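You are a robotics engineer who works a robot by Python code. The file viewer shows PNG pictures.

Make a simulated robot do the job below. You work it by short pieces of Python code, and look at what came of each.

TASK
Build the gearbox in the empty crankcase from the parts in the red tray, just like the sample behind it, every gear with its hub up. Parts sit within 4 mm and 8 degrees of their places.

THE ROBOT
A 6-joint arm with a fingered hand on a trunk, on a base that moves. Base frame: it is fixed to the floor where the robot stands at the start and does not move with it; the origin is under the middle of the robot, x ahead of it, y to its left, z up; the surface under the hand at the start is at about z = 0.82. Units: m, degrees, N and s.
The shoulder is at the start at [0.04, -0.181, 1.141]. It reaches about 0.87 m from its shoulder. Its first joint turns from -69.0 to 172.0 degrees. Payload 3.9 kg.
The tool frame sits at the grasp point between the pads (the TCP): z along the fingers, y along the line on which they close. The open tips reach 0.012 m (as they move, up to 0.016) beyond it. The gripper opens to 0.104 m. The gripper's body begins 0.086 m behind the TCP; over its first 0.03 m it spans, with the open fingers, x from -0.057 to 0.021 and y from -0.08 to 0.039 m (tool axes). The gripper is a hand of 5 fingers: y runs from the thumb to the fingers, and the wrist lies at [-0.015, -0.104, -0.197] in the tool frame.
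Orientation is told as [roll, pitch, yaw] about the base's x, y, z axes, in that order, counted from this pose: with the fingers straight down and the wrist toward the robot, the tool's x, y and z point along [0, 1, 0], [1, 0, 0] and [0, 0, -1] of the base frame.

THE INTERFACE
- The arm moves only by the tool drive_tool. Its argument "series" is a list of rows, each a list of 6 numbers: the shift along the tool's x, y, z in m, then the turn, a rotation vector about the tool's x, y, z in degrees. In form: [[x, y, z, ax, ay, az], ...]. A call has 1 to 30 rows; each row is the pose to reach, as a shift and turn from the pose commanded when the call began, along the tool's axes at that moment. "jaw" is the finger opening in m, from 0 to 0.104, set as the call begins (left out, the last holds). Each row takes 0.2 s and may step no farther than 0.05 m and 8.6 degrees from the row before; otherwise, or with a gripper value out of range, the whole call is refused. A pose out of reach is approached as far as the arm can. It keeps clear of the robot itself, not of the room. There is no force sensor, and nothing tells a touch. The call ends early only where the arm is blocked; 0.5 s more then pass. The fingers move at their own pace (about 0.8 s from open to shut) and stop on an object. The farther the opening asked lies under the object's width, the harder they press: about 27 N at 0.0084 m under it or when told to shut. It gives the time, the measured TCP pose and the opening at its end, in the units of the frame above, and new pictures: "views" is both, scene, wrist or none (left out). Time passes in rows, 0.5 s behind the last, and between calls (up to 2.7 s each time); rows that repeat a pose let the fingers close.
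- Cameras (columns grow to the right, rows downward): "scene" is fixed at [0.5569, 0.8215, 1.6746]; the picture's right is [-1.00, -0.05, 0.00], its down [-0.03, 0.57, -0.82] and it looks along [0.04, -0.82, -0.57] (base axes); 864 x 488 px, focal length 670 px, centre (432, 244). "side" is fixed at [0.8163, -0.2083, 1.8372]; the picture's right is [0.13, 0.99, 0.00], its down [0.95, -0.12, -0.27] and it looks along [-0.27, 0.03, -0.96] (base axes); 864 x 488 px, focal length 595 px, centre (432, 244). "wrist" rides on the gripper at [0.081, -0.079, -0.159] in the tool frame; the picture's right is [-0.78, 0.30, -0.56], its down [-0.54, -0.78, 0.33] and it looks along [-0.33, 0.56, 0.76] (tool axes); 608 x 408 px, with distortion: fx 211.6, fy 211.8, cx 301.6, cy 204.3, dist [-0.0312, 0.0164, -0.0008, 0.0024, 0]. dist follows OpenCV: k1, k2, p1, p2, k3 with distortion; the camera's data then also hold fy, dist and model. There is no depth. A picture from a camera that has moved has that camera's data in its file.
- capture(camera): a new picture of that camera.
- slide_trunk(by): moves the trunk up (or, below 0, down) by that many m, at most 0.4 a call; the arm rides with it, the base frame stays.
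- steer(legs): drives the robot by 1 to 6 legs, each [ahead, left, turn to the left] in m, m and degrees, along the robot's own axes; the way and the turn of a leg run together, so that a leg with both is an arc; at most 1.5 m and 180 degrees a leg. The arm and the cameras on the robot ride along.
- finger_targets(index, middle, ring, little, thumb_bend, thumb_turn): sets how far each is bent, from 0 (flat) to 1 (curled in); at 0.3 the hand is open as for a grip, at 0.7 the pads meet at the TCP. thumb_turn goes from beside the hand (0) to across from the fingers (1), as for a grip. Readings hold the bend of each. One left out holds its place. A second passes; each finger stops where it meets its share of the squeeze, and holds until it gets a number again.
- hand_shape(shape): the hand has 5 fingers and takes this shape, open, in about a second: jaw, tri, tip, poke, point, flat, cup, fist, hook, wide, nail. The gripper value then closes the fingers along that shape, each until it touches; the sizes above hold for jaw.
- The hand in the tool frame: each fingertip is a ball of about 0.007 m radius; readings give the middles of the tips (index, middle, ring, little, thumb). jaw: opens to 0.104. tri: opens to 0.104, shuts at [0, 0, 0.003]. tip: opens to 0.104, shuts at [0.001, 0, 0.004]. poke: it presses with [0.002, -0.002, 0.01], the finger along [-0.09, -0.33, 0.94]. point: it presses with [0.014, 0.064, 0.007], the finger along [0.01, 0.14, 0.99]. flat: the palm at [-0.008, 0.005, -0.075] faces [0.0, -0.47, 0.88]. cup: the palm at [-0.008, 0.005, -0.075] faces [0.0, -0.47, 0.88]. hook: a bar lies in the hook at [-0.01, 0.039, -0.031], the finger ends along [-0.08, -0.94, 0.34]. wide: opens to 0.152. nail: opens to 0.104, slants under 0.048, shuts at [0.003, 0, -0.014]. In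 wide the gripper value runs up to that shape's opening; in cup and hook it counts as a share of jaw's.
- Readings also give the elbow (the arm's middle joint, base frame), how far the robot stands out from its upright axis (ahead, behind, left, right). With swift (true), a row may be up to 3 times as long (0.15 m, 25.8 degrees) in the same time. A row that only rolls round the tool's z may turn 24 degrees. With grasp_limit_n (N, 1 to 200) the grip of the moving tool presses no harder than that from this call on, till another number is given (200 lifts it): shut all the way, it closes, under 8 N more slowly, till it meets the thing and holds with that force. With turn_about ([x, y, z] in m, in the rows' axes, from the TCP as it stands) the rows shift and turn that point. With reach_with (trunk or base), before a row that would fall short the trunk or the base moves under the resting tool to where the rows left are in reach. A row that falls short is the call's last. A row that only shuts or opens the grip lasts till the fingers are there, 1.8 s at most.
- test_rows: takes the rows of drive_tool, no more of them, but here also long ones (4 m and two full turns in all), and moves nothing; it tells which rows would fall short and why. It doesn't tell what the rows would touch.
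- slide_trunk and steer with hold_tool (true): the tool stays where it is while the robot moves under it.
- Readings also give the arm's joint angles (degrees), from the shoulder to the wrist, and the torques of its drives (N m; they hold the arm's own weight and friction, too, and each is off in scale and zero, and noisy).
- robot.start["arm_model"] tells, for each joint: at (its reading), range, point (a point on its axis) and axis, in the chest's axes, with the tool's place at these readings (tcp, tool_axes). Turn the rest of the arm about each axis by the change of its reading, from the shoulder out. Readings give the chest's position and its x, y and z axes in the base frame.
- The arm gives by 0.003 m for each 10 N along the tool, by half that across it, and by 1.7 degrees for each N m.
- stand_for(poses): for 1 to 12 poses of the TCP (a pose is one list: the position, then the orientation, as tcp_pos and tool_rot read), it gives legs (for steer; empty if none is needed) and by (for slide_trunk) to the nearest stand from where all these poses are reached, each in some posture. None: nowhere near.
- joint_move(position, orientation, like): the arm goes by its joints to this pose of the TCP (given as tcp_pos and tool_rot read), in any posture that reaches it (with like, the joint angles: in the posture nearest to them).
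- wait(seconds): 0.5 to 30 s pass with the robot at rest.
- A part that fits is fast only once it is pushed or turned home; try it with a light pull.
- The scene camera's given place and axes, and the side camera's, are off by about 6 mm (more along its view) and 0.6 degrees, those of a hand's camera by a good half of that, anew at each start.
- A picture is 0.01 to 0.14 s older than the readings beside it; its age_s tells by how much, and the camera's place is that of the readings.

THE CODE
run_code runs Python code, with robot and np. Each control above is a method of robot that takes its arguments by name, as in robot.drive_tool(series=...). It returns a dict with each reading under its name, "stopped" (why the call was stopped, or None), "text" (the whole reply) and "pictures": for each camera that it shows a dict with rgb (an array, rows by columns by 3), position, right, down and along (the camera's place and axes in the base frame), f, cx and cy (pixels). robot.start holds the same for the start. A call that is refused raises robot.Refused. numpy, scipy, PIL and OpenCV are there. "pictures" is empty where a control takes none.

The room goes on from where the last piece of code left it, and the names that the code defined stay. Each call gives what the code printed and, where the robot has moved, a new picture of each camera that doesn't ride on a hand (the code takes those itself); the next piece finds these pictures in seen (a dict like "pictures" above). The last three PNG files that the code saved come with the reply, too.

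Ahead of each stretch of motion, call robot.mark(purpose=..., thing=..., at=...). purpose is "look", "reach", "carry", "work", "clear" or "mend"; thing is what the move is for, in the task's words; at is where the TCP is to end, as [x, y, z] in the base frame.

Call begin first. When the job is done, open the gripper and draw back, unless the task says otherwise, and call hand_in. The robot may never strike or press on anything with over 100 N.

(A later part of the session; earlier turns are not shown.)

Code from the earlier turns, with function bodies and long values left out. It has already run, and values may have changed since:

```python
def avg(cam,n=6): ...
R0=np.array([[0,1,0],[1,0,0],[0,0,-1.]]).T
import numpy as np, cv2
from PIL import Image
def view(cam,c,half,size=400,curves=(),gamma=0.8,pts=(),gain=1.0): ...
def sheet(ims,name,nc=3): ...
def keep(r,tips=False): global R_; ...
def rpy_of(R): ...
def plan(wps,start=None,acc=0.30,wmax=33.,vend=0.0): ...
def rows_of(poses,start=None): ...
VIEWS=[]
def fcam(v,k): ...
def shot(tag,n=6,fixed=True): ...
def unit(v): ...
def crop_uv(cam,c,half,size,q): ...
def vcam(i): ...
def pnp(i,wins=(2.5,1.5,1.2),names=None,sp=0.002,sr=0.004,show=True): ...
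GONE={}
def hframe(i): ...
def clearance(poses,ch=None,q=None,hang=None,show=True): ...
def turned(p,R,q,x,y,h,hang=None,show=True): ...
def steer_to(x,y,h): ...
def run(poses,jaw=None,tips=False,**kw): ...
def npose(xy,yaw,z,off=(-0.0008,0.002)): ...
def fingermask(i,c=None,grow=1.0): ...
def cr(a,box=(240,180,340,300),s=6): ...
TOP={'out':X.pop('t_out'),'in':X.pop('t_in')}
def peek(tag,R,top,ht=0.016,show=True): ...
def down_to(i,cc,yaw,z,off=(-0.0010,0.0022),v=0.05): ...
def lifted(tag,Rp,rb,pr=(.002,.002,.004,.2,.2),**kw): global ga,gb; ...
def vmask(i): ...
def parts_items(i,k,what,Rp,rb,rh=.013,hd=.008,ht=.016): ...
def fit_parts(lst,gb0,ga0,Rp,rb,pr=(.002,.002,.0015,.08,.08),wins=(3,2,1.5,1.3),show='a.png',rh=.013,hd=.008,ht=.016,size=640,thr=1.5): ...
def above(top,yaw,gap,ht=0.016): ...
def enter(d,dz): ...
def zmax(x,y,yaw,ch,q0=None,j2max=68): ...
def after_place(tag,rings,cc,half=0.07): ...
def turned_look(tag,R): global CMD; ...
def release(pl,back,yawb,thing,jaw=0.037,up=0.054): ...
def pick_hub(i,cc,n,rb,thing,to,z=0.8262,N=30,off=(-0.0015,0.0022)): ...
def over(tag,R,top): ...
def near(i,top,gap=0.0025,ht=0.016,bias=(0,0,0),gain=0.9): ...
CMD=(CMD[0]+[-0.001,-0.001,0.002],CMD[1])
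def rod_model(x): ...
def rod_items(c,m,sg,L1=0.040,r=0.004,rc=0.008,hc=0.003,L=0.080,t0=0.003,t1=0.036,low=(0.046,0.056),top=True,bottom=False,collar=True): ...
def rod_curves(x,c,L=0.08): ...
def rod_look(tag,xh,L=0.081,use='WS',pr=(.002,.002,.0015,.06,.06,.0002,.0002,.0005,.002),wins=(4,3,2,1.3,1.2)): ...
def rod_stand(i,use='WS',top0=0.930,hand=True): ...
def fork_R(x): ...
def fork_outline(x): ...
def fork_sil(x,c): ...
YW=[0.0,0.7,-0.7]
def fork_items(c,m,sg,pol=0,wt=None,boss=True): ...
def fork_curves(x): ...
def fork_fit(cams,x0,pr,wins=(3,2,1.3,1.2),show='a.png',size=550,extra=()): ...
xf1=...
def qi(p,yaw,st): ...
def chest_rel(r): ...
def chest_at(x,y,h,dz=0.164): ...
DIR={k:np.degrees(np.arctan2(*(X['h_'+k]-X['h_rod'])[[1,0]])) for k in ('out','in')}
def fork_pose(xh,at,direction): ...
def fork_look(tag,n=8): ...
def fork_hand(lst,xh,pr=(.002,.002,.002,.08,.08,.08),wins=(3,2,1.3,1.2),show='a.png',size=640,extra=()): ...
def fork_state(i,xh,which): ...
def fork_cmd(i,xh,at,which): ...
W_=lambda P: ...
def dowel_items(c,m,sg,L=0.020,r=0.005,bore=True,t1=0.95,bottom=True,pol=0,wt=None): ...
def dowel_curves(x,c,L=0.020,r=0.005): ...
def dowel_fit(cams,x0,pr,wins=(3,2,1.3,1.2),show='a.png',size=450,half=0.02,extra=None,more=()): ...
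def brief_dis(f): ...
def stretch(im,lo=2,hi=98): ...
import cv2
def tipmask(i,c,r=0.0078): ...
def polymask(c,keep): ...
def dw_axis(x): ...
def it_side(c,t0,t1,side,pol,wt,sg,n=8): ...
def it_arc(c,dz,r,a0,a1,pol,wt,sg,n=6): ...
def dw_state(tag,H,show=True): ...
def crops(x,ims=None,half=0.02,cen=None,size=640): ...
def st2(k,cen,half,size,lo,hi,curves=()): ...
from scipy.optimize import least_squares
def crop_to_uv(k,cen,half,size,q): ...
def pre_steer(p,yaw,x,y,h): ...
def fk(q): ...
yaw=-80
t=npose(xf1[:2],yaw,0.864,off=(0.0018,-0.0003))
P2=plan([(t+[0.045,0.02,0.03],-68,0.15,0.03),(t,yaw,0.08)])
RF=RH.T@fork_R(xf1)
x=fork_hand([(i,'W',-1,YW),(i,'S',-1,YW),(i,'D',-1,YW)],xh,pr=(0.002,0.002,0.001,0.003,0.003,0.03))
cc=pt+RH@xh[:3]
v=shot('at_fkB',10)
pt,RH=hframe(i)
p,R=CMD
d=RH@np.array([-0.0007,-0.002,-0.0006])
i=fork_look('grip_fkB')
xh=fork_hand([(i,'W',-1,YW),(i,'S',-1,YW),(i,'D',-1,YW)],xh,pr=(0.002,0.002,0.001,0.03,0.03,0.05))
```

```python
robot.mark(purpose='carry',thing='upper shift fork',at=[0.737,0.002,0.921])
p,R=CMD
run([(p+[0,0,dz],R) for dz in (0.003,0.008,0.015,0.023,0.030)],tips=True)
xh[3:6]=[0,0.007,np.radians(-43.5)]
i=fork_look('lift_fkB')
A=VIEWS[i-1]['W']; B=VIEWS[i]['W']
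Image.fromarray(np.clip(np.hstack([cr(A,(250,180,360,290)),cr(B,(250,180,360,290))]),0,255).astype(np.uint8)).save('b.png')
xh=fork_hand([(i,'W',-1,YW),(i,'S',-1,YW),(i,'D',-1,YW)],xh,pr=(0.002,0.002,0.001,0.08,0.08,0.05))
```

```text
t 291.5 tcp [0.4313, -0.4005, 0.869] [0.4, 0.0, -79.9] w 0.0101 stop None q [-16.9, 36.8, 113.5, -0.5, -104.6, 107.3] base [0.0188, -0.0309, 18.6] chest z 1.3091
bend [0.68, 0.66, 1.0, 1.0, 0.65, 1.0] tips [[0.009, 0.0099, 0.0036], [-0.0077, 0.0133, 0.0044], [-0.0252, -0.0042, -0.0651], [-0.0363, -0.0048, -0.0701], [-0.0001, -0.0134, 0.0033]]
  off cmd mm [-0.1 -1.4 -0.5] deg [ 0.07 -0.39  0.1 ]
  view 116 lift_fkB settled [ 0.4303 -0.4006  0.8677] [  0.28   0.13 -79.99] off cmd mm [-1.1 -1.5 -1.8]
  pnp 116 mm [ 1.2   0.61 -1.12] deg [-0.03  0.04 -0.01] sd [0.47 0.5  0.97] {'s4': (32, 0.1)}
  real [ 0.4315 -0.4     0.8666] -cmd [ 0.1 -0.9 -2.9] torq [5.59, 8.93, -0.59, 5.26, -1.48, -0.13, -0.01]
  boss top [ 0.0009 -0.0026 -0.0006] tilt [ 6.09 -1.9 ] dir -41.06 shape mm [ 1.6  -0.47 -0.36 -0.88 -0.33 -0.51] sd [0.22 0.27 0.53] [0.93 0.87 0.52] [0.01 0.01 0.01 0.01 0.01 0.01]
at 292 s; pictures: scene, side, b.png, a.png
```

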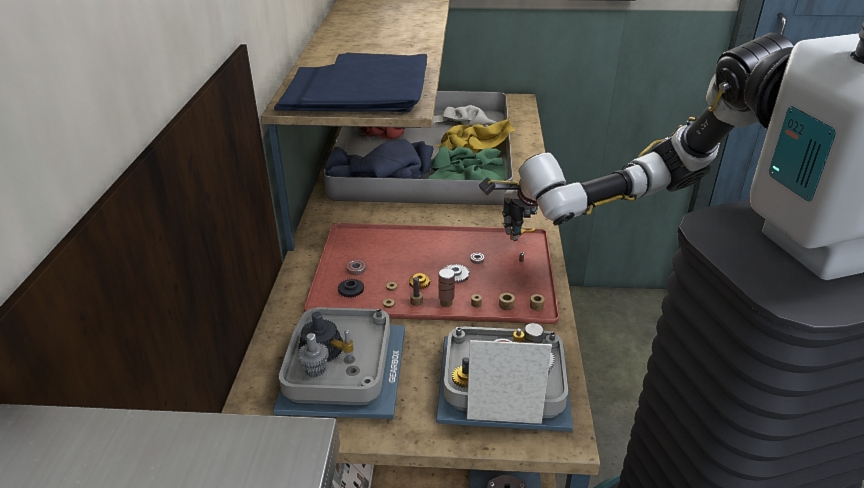

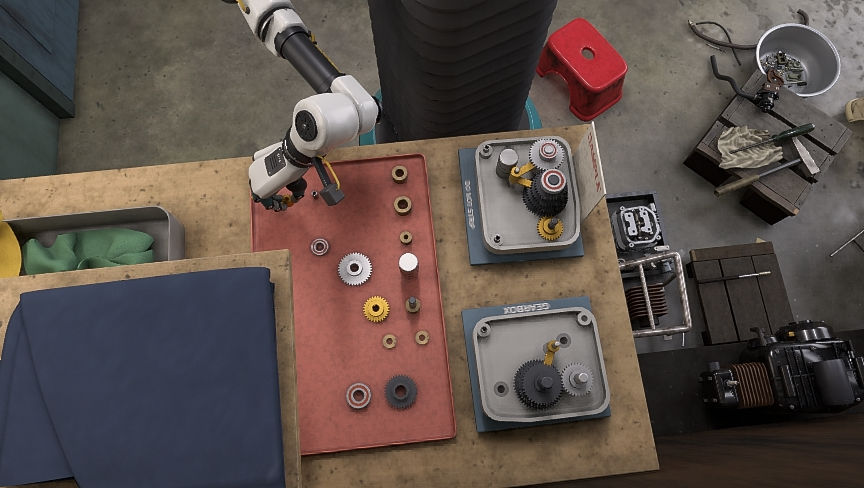

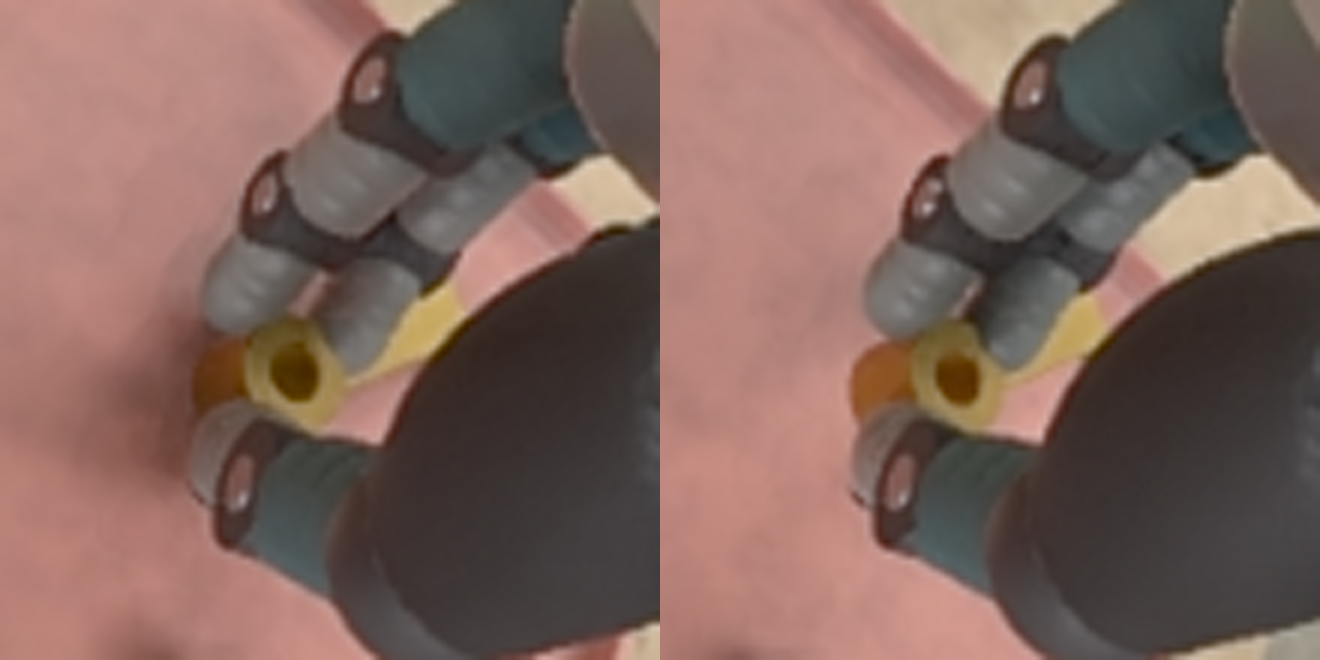

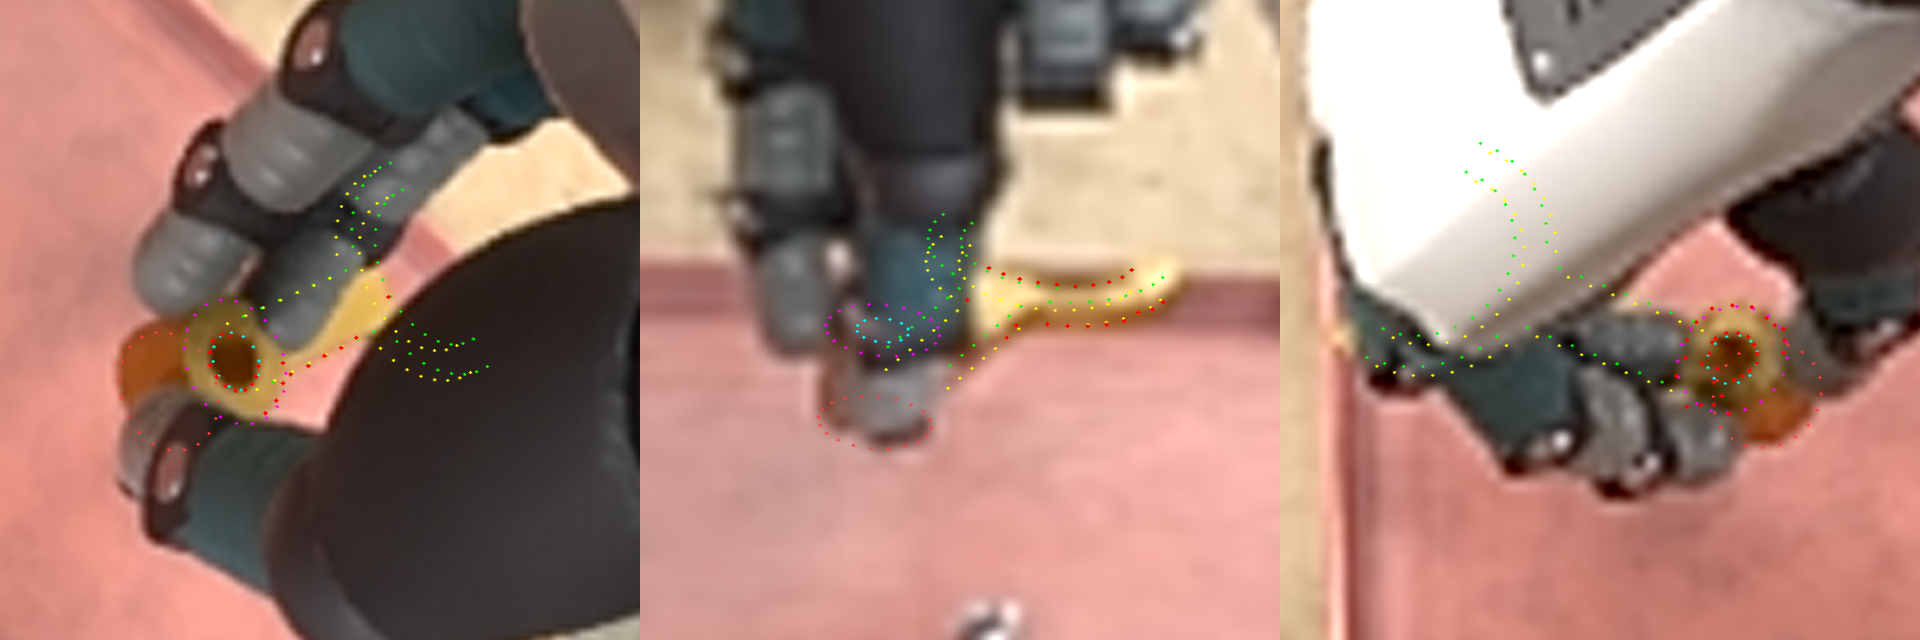

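```python
for hh in (39,41):
  for after,ya in (([0.685,-0.075,0.965],0),):
    pp,yw=pre_steer(after,ya,0.0205,-0.0328,hh); print(pp,yw)
    P=plan([(np.array([0.47,-0.385,0.90]),-70,0.1,0.025),(pp,yw,0.15)],acc=0.2)
    q=clearance(P,hang=(0.016,0.02))
    a,b,ch=turned(P[-1][0],P[-1][1],q,0.0205,-0.0328,hh)
    t,Rt_=fork_pose(xh,TOP['rod']+[0,0,0.03],DIR['in']); print(t,rpy_of(Rt_))
    P3=plan([(np.array([0.705,-0.035,0.99]),35,0.12,0.02),(t,Rt_,0.1)],start=(a,b),acc=0.2)
    clearance(P3+[(t-[0,0,0.055],Rt_)],ch=ch,q=q)
for pp_,RR in P3:
    Q_=np.vstack(fork_curves(xh))@(RR@R0.T).T+pp_
    dd=[np.min(np.hypot(np.maximum(0,np.linalg.norm(Q_[:,:2]-TOP[k][:2],axis=1)-0.009),np.maximum(0,Q_[:,2]-TOP[k][2]))) for k in ('in','out','rod')]
    print(np.round(pp_,3),np.round(rpy_of(RR)),np.round(dd,3))
```

```text
[ 0.6269 -0.3021  0.965 ] -20.4
rows 13 err 0.0 qmin [ -15.   30.   99.   -2. -104.   40.] qmax [ 16.  36. 113.   7. -85. 105.] qend [ 16.  30.  99.   7. -85.  40.] near {'shelf': (0.019, 12, 7), 'bracket': (0.035, 12, 6)}
turn -> [ 0.685 -0.075  0.965] [-0.  0.  0.] near {'shelf': (0.019, 0.0, 7), 'bracket': (0.035, 0.0, 6)}
[0.7344 0.0021 0.9764] [-1.8985 -6.0484 66.9438]
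rows 13 err 0.0 qmin [ 16.  31.  69.   9. -84. -42.] qmax [ 33.  36.  99.  54. -69.  37.] qend [ 32.  32.  69.  54. -69. -42.] near {}
[ 0.6171 -0.3231  0.965 ] -22.4
rows 12 err 0.0 qmin [ -15.   35.  101.   -1. -104.   44.] qmax [ 12.  36. 113.  10. -85. 105.] qend [ 12.  35. 101.  10. -85.  44.] near {'shelf': (0.014, 11, 7), 'bracket': (0.026, 11, 6)}
turn -> [ 0.685 -0.075  0.965] [-0.  0.  0.] near {'shelf': (0.014, 0.0, 7), 'bracket': (0.026, 0.0, 6)}
[0.7344 0.0021 0.9764] [-1.8985 -6.0484 66.9438]
rows 13 err 0.0 qmin [ 13.  35.  72.  12. -84. -40.] qmax [ 30.  40. 101.  57. -68.  41.] qend [ 29.  36.  72.  56. -68. -40.] near {}
[ 0.687 -0.071  0.968] [-0.  0.  4.] [0.121 0.073 0.076]
[ 0.691 -0.064  0.972] [-0.  0. 10.] [0.107 0.059 0.07 ]
[ 0.694 -0.057  0.976] [-0.  0. 16.] [0.094 0.047 0.064]
[ 0.697 -0.05   0.981] [ 0. -0. 22.] [0.081 0.036 0.056]
[ 0.701 -0.043  0.984] [ 0. -0. 28.] [0.068 0.029 0.05 ]
[ 0.705 -0.036  0.986] [-0. -1. 34.] [0.056 0.027 0.045]
[ 0.71  -0.029  0.986] [-0. -1. 40.] [0.044 0.027 0.042]
[ 0.715 -0.022  0.985] [-0. -2. 46.] [0.033 0.025 0.04 ]
[ 0.721 -0.015  0.983] [-1. -3. 52.] [0.025 0.023 0.036]
[ 0.726 -0.008  0.98 ] [-1. -4. 58.] [0.022 0.023 0.034]
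[ 0.732 -0.002  0.978] [-2. -6. 64.] [0.021 0.028 0.031]
[0.734 0.002 0.976] [-2. -6. 67.] [0.021 0.032 0.03 ]
at 292 s; pictures: none, as the robot has not moved
```

```python
pp,yw=pre_steer([0.685,-0.02,0.98],6,0.0205,-0.0328,39)
P=plan([(np.array([0.47,-0.38,0.90]),-70,0.1,0.025),(np.array([0.585,-0.28,0.96]),-35,0.15,0.03),(pp,yw,0.15)],acc=0.2)
q=clearance(P,hang=(0.016,0.02)); turned(P[-1][0],P[-1][1],q,0.0205,-0.0328,39)
bad=False
run(P,tips=True)
steer_to(0.0205,-0.0328,39)
i=fork_look('turned_fkB'); CMD=vcam(i).tcp
A=VIEWS[i-1]['W']; B=VIEWS[i]['W']
Image.fromarray(np.clip(np.hstack([cr(A,(250,180,360,290)),cr(B,(250,180,360,290))]),0,255).astype(np.uint8)).save('b.png')
xh=fork_hand([(i,'W',-1,YW),(i,'S',-1,YW),(i,'D',-1,YW)],xh,pr=(0.002,0.002,0.001,0.08,0.08,0.05),wins=(4,3,2,1.3,1.2))
```

```text
rows 14 err 0.0 qmin [ -15.   22.   96.   -8. -105.   31.] qmax [ 23.  36. 113.   3. -87. 105.] qend [ 23.  22.  96.   3. -87.  31.] near {}
turn -> [ 0.685 -0.02   0.98 ] [-0.  0.  6.] near {}
t 295.6 tcp [0.645, -0.252, 0.982] [0.1, -0.2, -14.5] w 0.0116 stop None q [22.5, 22.4, 97.7, 2.7, -87.9, 31.3] base [0.0188, -0.0309, 18.6] chest z 1.3077
bend [0.69, 0.66, 0.98, 1.0, 0.65, 1.0] tips [[0.009, 0.0105, 0.0026], [-0.0077, 0.0133, 0.0044], [-0.0245, -0.0058, -0.0602], [-0.0364, -0.0068, -0.0665], [0.0001, -0.0138, 0.0039]]
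  off cmd mm [-1.1 -1.5  2. ] deg [ 0.05 -0.22 -0.1 ]
t 297.6 tcp [0.6854, -0.0287, 0.9797] [0.1, -0.2, 5.5] w 0.0103 stop None q [22.5, 22.6, 97.8, 3.1, -87.8, 31.0] base [0.0179, -0.0305, 38.4] chest z 1.308
  view 117 turned_fkB settled [ 0.6858 -0.0283  0.981 ] [ 0.13 -0.08  5.56] off cmd mm [0.4 0.4 1.3]
  pnp 117 mm [-0.53 -0.43 -0.6 ] deg [-0.04 -0.06  0.01] sd [0.36 0.33 0.55] {'h_drum': (32, 0.07), 'h_dB': (32, 0.09), 'gold': (32, 0.08), 'ringA': (32, 0.06), 'ringB': (32, 0.08)}
  real [ 0.6853 -0.0288  0.9804] -cmd [-0.1 -0.1  0.7] torq [15.17, 6.84, -0.55, 6.74, -1.08, 0.79, 0.06]
  boss top [ 0.0009 -0.0033 -0.0017] tilt [  5.35 -12.25] dir -41.9 shape mm [ 1.6  -0.47 -0.36 -0.88 -0.32 -0.51] sd [0.11 0.13 0.18] [0.42 0.59 0.2 ] [0.01 0.01 0.01 0.01 0.01 0.01]
at 298 s; pictures: scene, side, b.png, a.png
```

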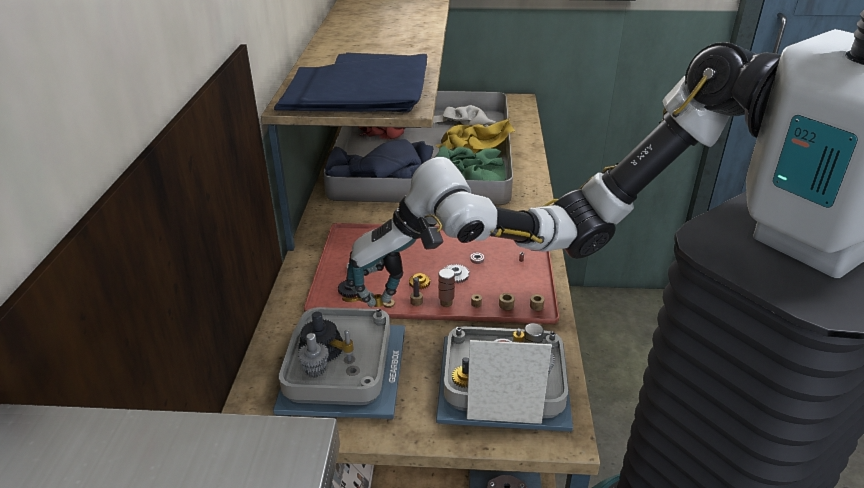

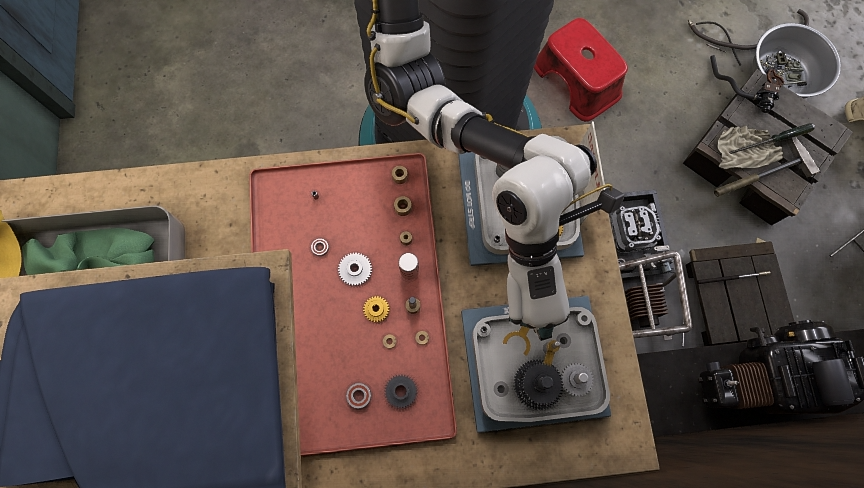

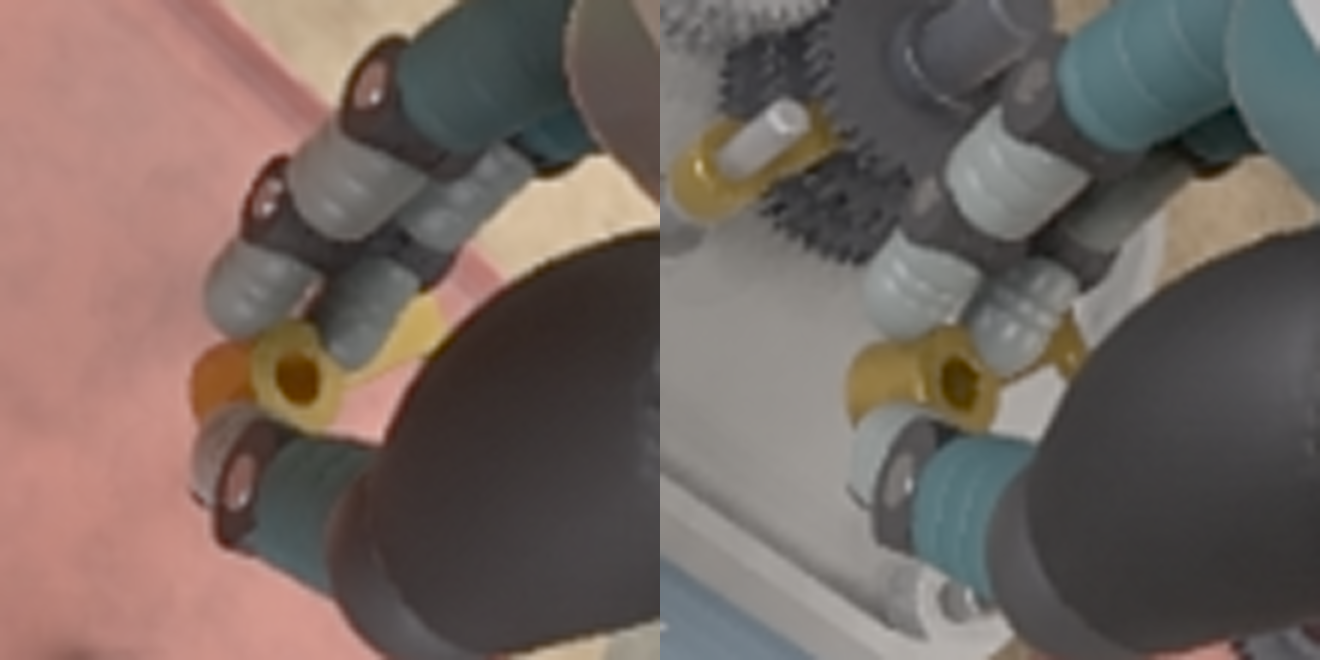

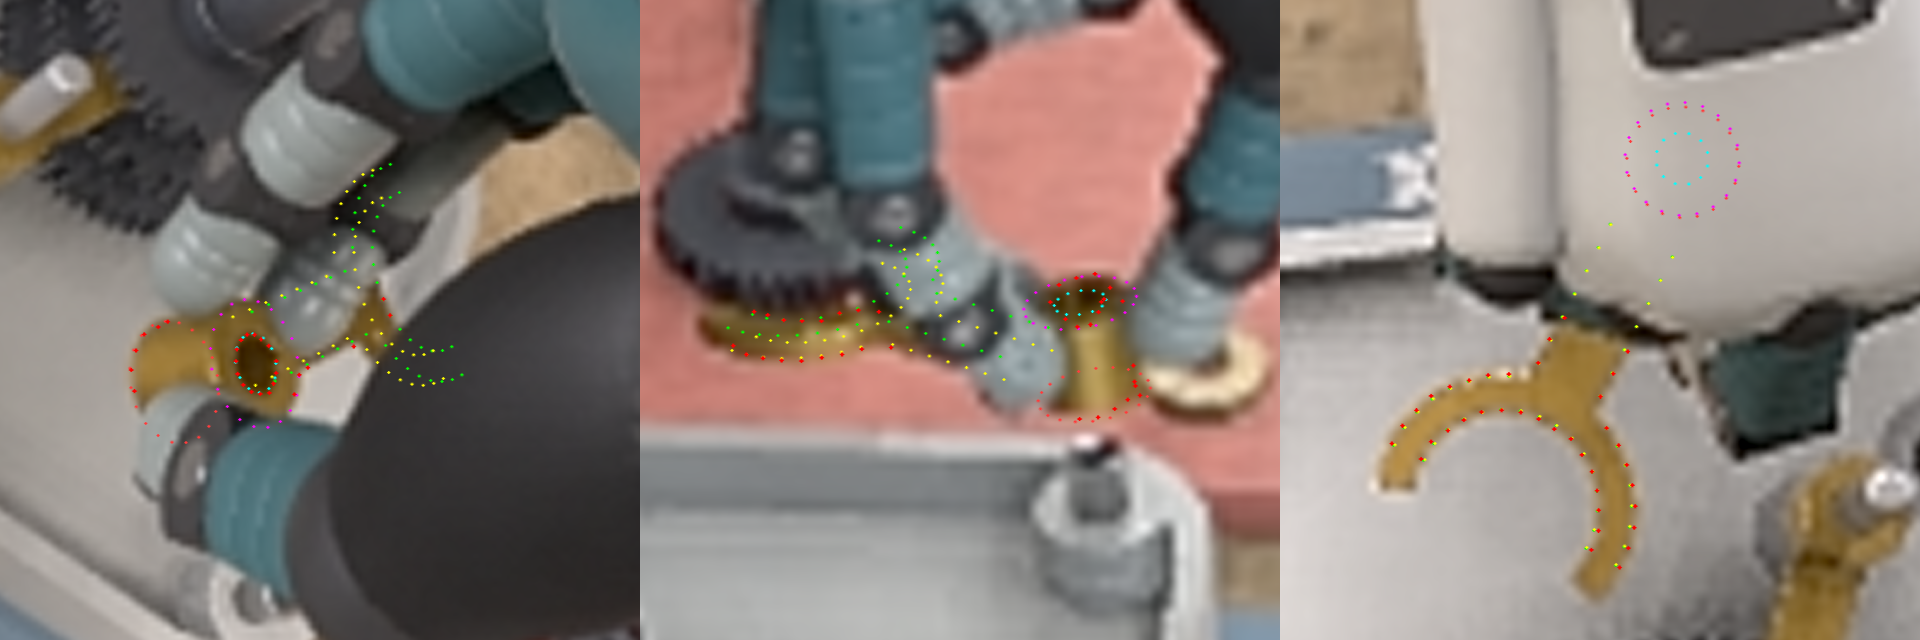

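```python
xh2=xh.copy(); xh2[3]+=np.radians(0.3); xh2[4]-=np.radians(1.0)
t,Rt_=fork_pose(xh2,TOP['rod']+[0,0,0.007],DIR['in']); print(t,rpy_of(Rt_))
P3=plan([(np.array([0.71,-0.012,0.993]),[-7,-2,40],0.12,0.015),(t+[0,0,0.024],Rt_,0.1,0.008),(t,Rt_,0.05)],acc=0.25,wmax=38)
q=clearance(P3+[(t-[0,0,0.033],Rt_)])
mn=[]
for pp_,RR in P3:
    Q_=np.vstack(fork_curves(xh2))@(RR@R0.T).T+pp_
    dd=[np.min(np.hypot(np.maximum(0,np.linalg.norm(Q_[:,:2]-TOP[k][:2],axis=1)-0.009),np.maximum(0,Q_[:,2]-TOP[k][2]))) for k in ('in','out','rod')]
    print(np.round(pp_,3),np.round(rpy_of(RR)),np.round(dd,3))
print(robot.test_rows(series=rows_of(P3+[(t-[0,0,0.033],Rt_)]))['text'][:100])
```

```text
[0.7335 0.0023 0.9539] [-12.8911  -5.4379  68.3072]
rows 12 err 0.0 qmin [ 23.  24.  78.   6. -85. -41.] qmax [ 28.  32.  97.  44. -65.  26.] qend [ 27.  30.  78.  44. -65. -41.] near {}
[ 0.69  -0.026  0.983] [-1. -1. 11.] [0.071 0.036 0.041]
[ 0.695 -0.022  0.985] [-3. -1. 19.] [0.06  0.031 0.039]
[ 0.7   -0.019  0.988] [-4. -2. 26.] [0.05  0.03  0.039]
[ 0.706 -0.015  0.99 ] [-6. -2. 34.] [0.041 0.031 0.04 ]
[ 0.711 -0.011  0.99 ] [-7. -3. 41.] [0.034 0.027 0.041]
[ 0.717 -0.008  0.988] [-9. -3. 49.] [0.028 0.026 0.04 ]
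[ 0.723 -0.004  0.984] [-10.  -4.  56.] [0.025 0.025 0.037]
[ 0.729 -0.     0.98 ] [-12.  -5.  63.] [0.022 0.029 0.033]
[0.734 0.002 0.97 ] [-13.  -5.  68.] [0.014 0.029 0.023]
[0.734 0.002 0.96 ] [-13.  -5.  68.] [0.006 0.026 0.013]
[0.734 0.002 0.954] [-13.  -5.  68.] [0.005 0.026 0.007]
every row is in reach
fingertips at the last pose, as now bent (base frame): [[0.731, 0.015, 0.917],
at 298 s; pictures: scene, side
```

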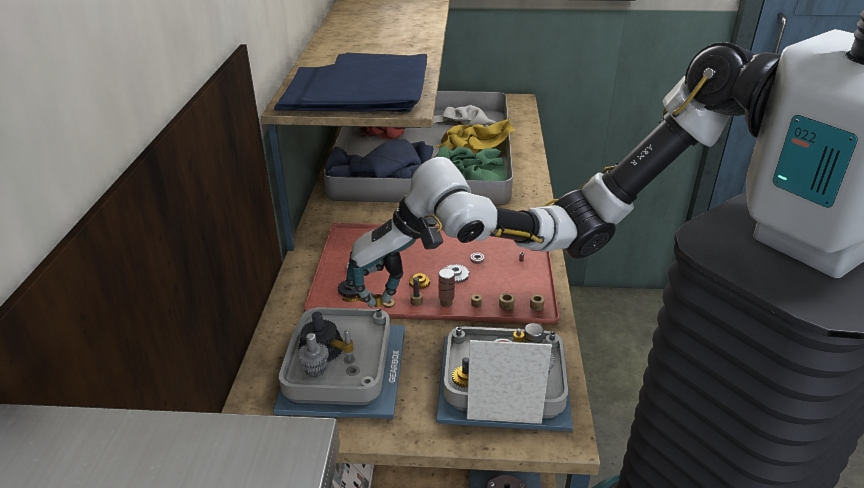

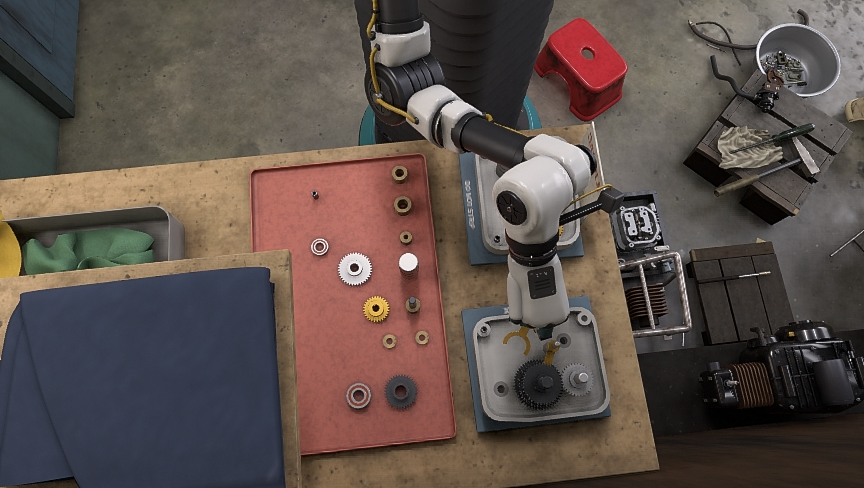

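```python
run(P3,tips=True)
xh=xh2.copy()
i=fork_look('over_fkB')
A=VIEWS[i-1]['W']; B=VIEWS[i]['W']
Image.fromarray(np.clip(np.hstack([cr(A,(250,180,360,290)),cr(B,(250,180,360,290))]),0,255).astype(np.uint8)).save('b.png')
xh=fork_hand([(i,'W',-1,YW),(i,'S',-1,YW),(i,'D',-1,YW)],xh,pr=(0.0015,0.0015,0.001,0.05,0.08,0.03),wins=(4,3,2,1.3,1.2))
fork_state(i,xh,'in');
```

```text
t 300.1 tcp [0.7337, 0.0027, 0.9558] [-12.8, -5.6, 68.4] w 0.007 stop None q [27.4, 31.4, 83.5, 43.7, -69.3, -37.3] base [0.0179, -0.0306, 38.4] chest z 1.308
bend [0.66, 0.66, 0.95, 0.96, 0.67, 1.0] tips [[0.0085, 0.0106, 0.0042], [-0.0086, 0.0124, 0.0039], [-0.0241, -0.0068, -0.055], [-0.0366, -0.0073, -0.0626], [-0.0011, -0.0131, 0.0037]]
  off cmd mm [0.2 0.4 1.9] deg [0.18 0.02 0.1 ]
  view 118 over_fkB settled [0.7338 0.003  0.9546] [-12.9   -5.46  68.22] off cmd mm [0.3 0.8 0.8]
  pnp 118 mm [ 0.59 -0.28  0.79] deg [0.03 0.03 0.01] sd [0.29 0.37 0.31] {'h_kick': (32, 0.06), 'h_drum': (32, 0.05), 'h_dB': (32, 0.11)}
  real [0.7344 0.0028 0.9554] -cmd [0.9 0.5 1.6] torq [15.56, 8.27, -0.55, 6.64, -0.64, 0.95, 0.03]
  boss top [ 0.0009 -0.0033 -0.0017] tilt [  5.65 -13.25] dir -41.9 shape mm [ 1.6  -0.47 -0.36 -0.88 -0.32 -0.51] sd [1.5 1.5 1. ] [2.86 4.58 1.72] [0.01 0.01 0.01 0.01 0.01 0.01]
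  boss end - rod top mm [0.91 0.49 8.56] axis [ 0.01 -0.05] dir err -0.08 prong centre - shaft [1.07 0.47] z 0.9416
at 300 s; pictures: scene, side, b.png, a.png
```

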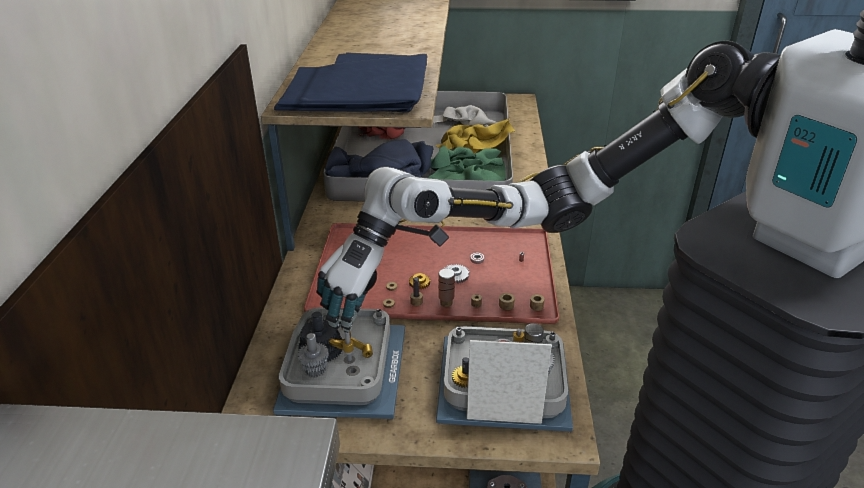

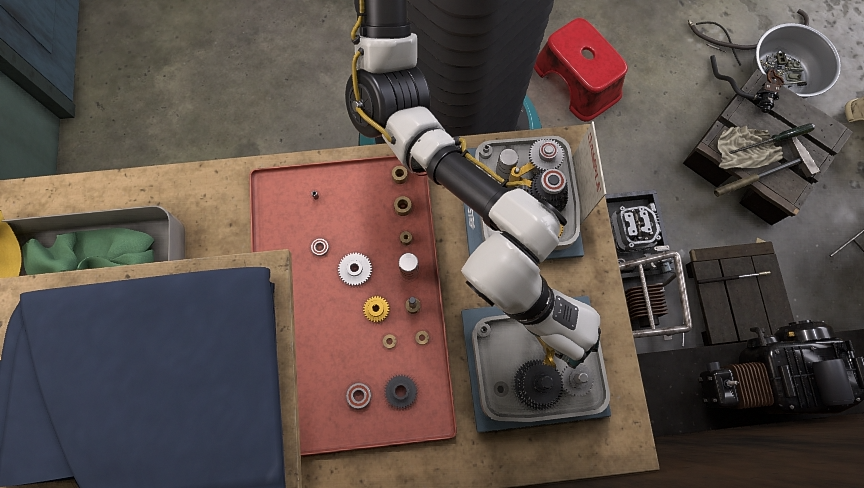

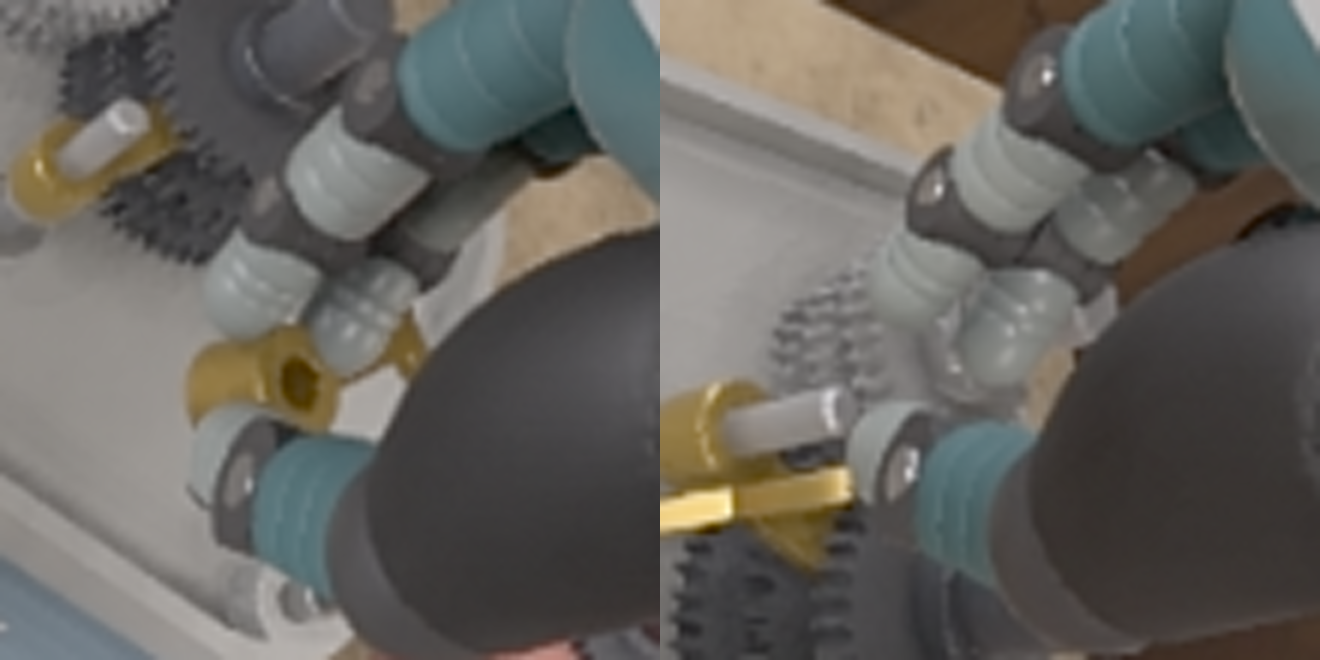

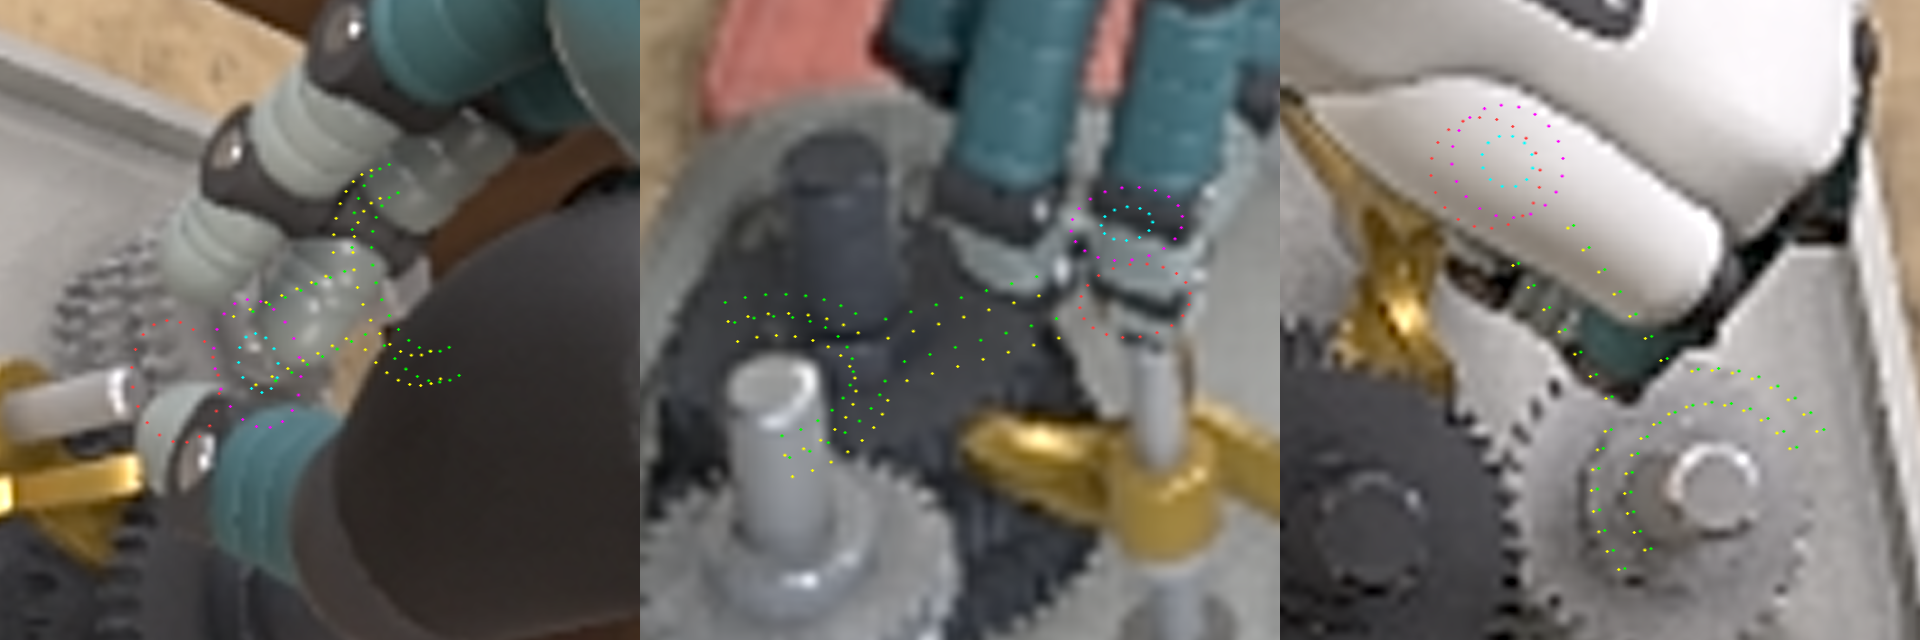

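```python
v=shot('fkB_fell',16); i=len(VIEWS)-1; v['S']=avg('scene',16); v['D']=avg('side',16); pnp(i)
cen=np.array([0.715,-0.01,0.89])
sheet([view(k,cen,0.07,640,gain=1.2) for k in (vcam(i),fcam(v,'S'),fcam(v,'D'))],'a.png',3)
Image.fromarray(v['W']['fl'].clip(0,255).astype(np.uint8)).resize((1216,816),Image.BICUBIC).save('b.png')
print(np.abs(VIEWS[i]['W']['fl']-VIEWS[i-1]['W']['fl']).max())
```

```text
view 119 fkB_fell settled [0.7338 0.003  0.9546] [-12.9   -5.46  68.22] off cmd mm [0.3 0.8 0.8]
  pnp 119 mm [ 0.59 -0.29  0.8 ] deg [0.03 0.03 0.01] sd [0.29 0.37 0.31] {'h_kick': (32, 0.05), 'h_drum': (32, 0.06), 'h_dB': (32, 0.11)}
6.5625
at 300 s; pictures: a.png, b.png
```

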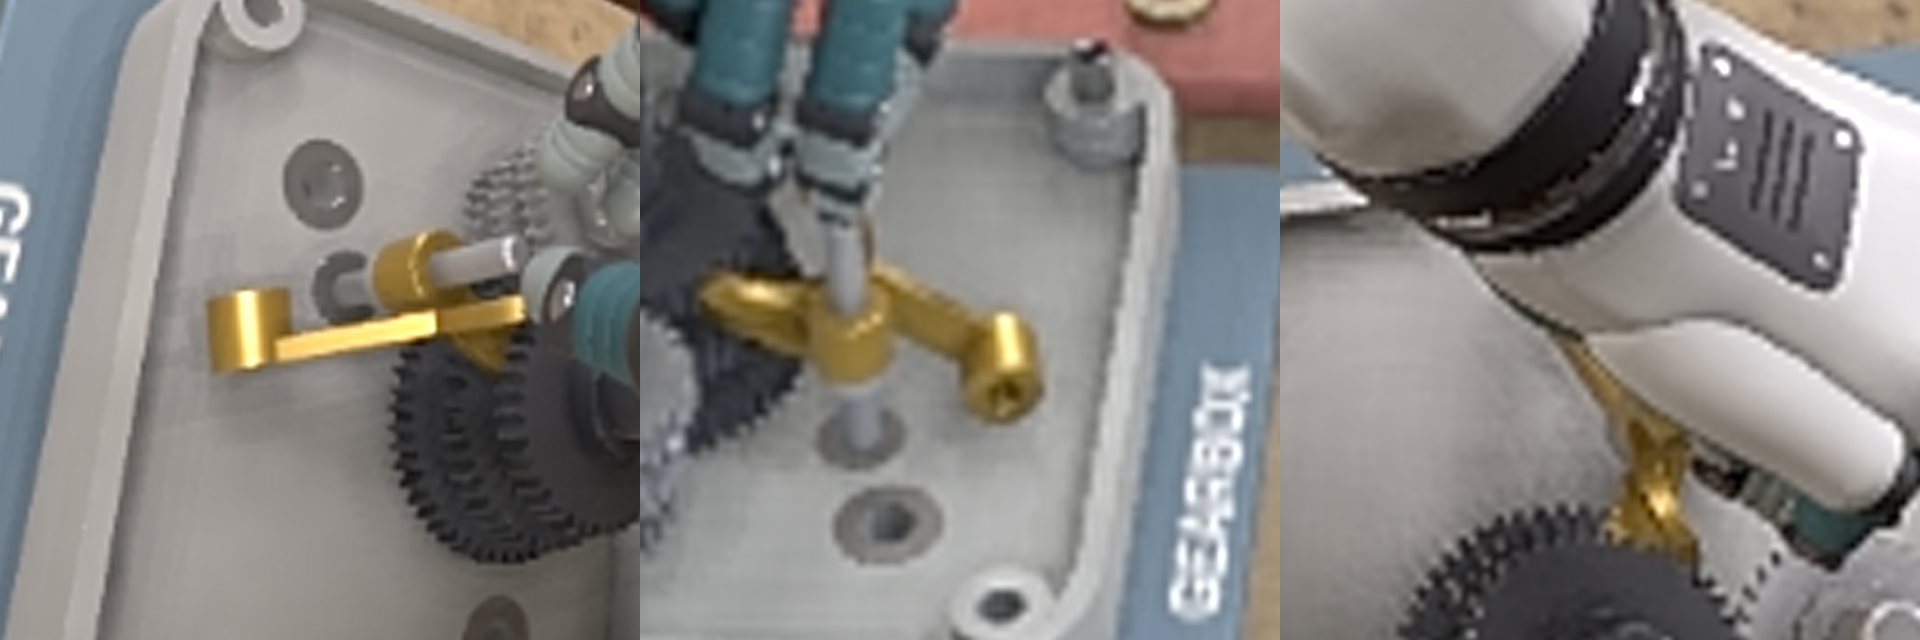

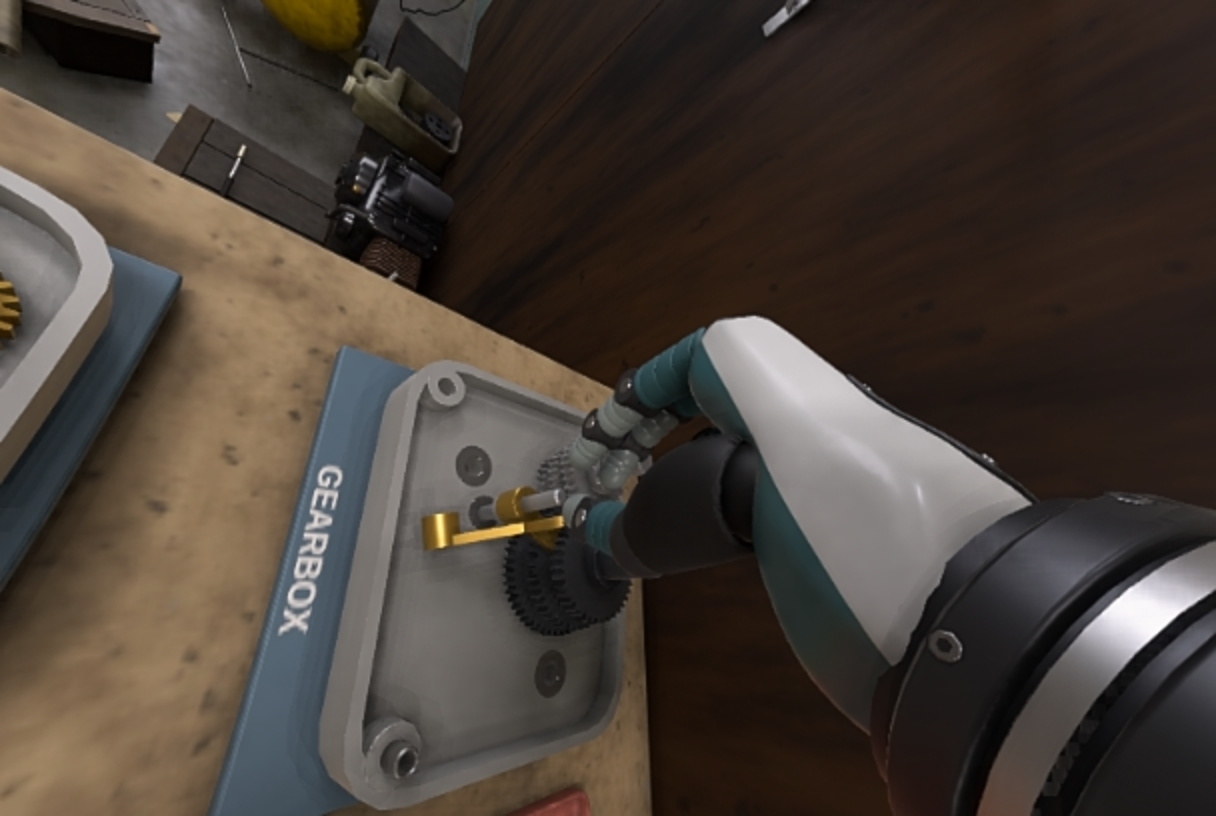

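```python
cw,cs,cd=vcam(i),fcam(v,'S'),fcam(v,'D')
def tri2(obs,cen,half,size,P0):
    uv=[(c,np.array(crop_uv(c,cen,half,size,q)).ravel()) for c,q in obs]
    s=least_squares(lambda P:np.concatenate([c.proj(P[None])[0]-u for c,u in uv]),P0,x_scale=0.001)
    return s.x,np.round(s.fun,2)
bt,e=tri2([(cw,(248,291)),(cs,(363,388))],cen,0.07,640,cen); print(bt,e)
ju,e=tri2([(cw,(437,312)),(cs,(243,275))],cen,0.07,640,cen); print(ju,e)
brief_dis(fork_R); brief_dis(fork_outline); brief_dis(fork_items); brief_dis(fork_curves)
```

```text
[ 0.7048 -0.0032  0.8759] [0.27 0.1  0.44 0.24]
[ 0.7327 -0.0081  0.907 ] [-0.96 -0.38 -1.36 -1.13]
## fork_R (x)
unit + NULL x 3 [] x 4 [] 1.0 blist:3 C1 =>a; np .cross blist:0 (0, 0, 1.0) list_extend a C2 =>k; Rot .from_rotvec k C1 .as_matrix C0 Rot .from_euler 'z' x 5 [] C2 .as_matrix C0 @ return_value
## fork_outline (x)
FK 'D' [] x 7 [] + =>D; FK 'ri' [] x 8 [] + =>ri; FK 'ro' [] x 9 [] + =>ro; FK 'w' [] x 10 [] + =>w; blist:0 =>P; blist:0 =>T; blist:0 =>O; (1, -1) get_iter extended_arg for_iter =>s; np .linspace 0.014 D, ro - 0.002 - 7 C3 get_iter for_iter =>u, P; .append u, s w * 0 blist:3 C1 ; T .append blist:0 (1, 0, 0) list_extend C1 ; O .append 0 s 0 blist:3 C1 ; jump_backward end_for ; np .radians np .linspace 26 FK 'end' [] 8 - 8 C3 C1 get_iter for_iter =>a; np .array np .cos a C1 unary_negative s np .sin a C1 * 0 blist:3 C1 =>o, P; .append D 0 0 blist:3 ro, o * + C1 ; T .append np .sin a C1 s np .cos a C1 * 0 blist:3 C1 ; O .append o C1 ; jump_backward end_for ; np .radians np .linspace 6 FK 'end' [] 8 - 8 C3 C1 get_iter for_iter =>a; np .array np .cos a C1 unary_negative s np .sin a C1 * 0 blist:3 C1 =>o, P; .append D 0 0 blist:3 ri, o * + C1 ; T .append np .sin a C1 s np .cos a C1 * 0 blist:3 C1 ; O .append o unary_negative C1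 ; jump_backward end_for ; extended_arg jump_backward end_for ; np .array P float C2 np .array T float C2 np .array O float C2 btuple:3 return_value
## fork_items (c, m, sg, pol=0, wt=None, boss=True)
make_cell make_cell c .copy C0 =>c, c; .__dict__ .pop 'fk_near' None C2 ; <code object <lambda> at 0x7f75744a8e40, file "cod make_function =>A; <code object <lambda> at 0x7f757426c030, file "cod make_function =>B; c, m fork_sil pol, wt sg btuple:6 blist:1 =>it; boss to_bool pop_jump_if_false it .append c, m A B btuple:2 <code object <lambda> at 0x7f75747d6120, file "cod make_function set_function_attribute 0 None sg 1.3 * btuple:6 C1 ; it .append c, m A B btuple:2 <code object <lambda> at 0x7f757474dbc0, file "cod make_function set_function_attribute pol, wt sg btuple:6 C1 ; it .append c, m A B btuple:2 <code object <lambda> at 0x7f7574733eb0, file "cod make_function set_function_attribute pol, wt sg btuple:6 C1 ; it .append c, m A B btuple:2 <code object <lambda> at 0x7f75747330f0, file "cod make_function set_function_attribute pol, wt sg btuple:6 C1 ; it return_value
## fork_curves (x)
fork_outline + NULL x C1 unpack_sequence =>P, T; =>O; fork_R + NULL x C1 =>R; np .array x None 3 binary_slice C1 =>b, R; None None bslice:2 2 btuple:2 [] =>a, b; P, R .T @ + a -0.016 x 6 [] + * + =>Q; Q, a FK 't' [] * + ring + NULL b FK 'rb' [] 20 a C4 ring + NULL b 0.004 12 a C4 Q ring + NULL b 0.016 a * - FK 'rb' [] 20 a C4 blist:5 return_value
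at 300 s; pictures: none, as the robot has not moved
```

```python
def in_frame(c,o,F):
    c=c.copy(); c.pos=F.T@(c.pos-o); c.R=c.R@F; return c
def ymask(c):
    im=cv2.GaussianBlur(c.img,(0,0),0.5)
    yl=(im[...,1]-im[...,2])/(im[...,0]+25)
    good=((yl>0.2)&(im[...,0]>im[...,1]-8)&(im[...,1]-im[...,2]>0.75*(im[...,0]-im[...,1]))).astype(np.uint8)
    return 1-cv2.dilate(good,np.ones((3,3),np.uint8))
SH=xf1[6:].copy()
def fork_world(o,F): 
    return [cv_@F.T+o for cv_ in fork_curves(np.r_[0,0,0,0,0,0,SH])]
def fork_free(j,o,F,use='WSD',pr=(0.003,0.003,0.003,0.1,0.1,0.1),wins=(4,3,2,1.3,1.2),show='a.png'):
    cams=[]
    for k in use:
        c=vcam(j) if k=='W' else fcam(VIEWS[j],k)
        m=ymask(c)
        if k=='W': m=np.maximum(m,fingermask(j,c,0.85))
        cams.append((in_frame(c,o,F),m,0.25 if k=='W' else 0.35,-1,YW))
    x=fork_fit(cams,np.r_[0,0,0,0,0,0,SH],list(pr)+[1e-5]*6,wins=wins,show=show,size=640)
    o2=o+F@x[:3]; F2=F@fork_R(x)
    print('  top',np.round(o2,4),'arm',np.round(F2[:,0],3),'axis',np.round(F2[:,2],3))
    return o2,F2
zF=unit(np.array([0.03,1,0.0])); xF=np.array([np.cos(np.radians(35)),0,np.sin(np.radians(35))]); xF=unit(xF-zF*(xF@zF))
F=np.c_[xF,np.cross(zF,xF),zF]
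sheet([view(k,cen+[0.015,0,0],0.06,640,fork_world(bt,F),gain=1.2) for k in (cw,cs,cd)],'b.png',3)
oB,FB=fork_free(i,bt,F,use='WS')
```

```text
boss top [ 0.0003  0.0023 -0.0005] tilt [-4.34  1.58] dir 0.61 shape mm [ 1.6  -0.47 -0.36 -0.88 -0.33 -0.52] sd [0.1  0.25 0.12] [0.18 0.49 0.47] [0.01 0.01 0.01 0.01 0.01 0.01]
  top [ 0.7064 -0.0037  0.8742] arm [0.825 0.05  0.562] axis [-0.016  0.998 -0.066]
at 300 s; pictures: b.png, a.png
```

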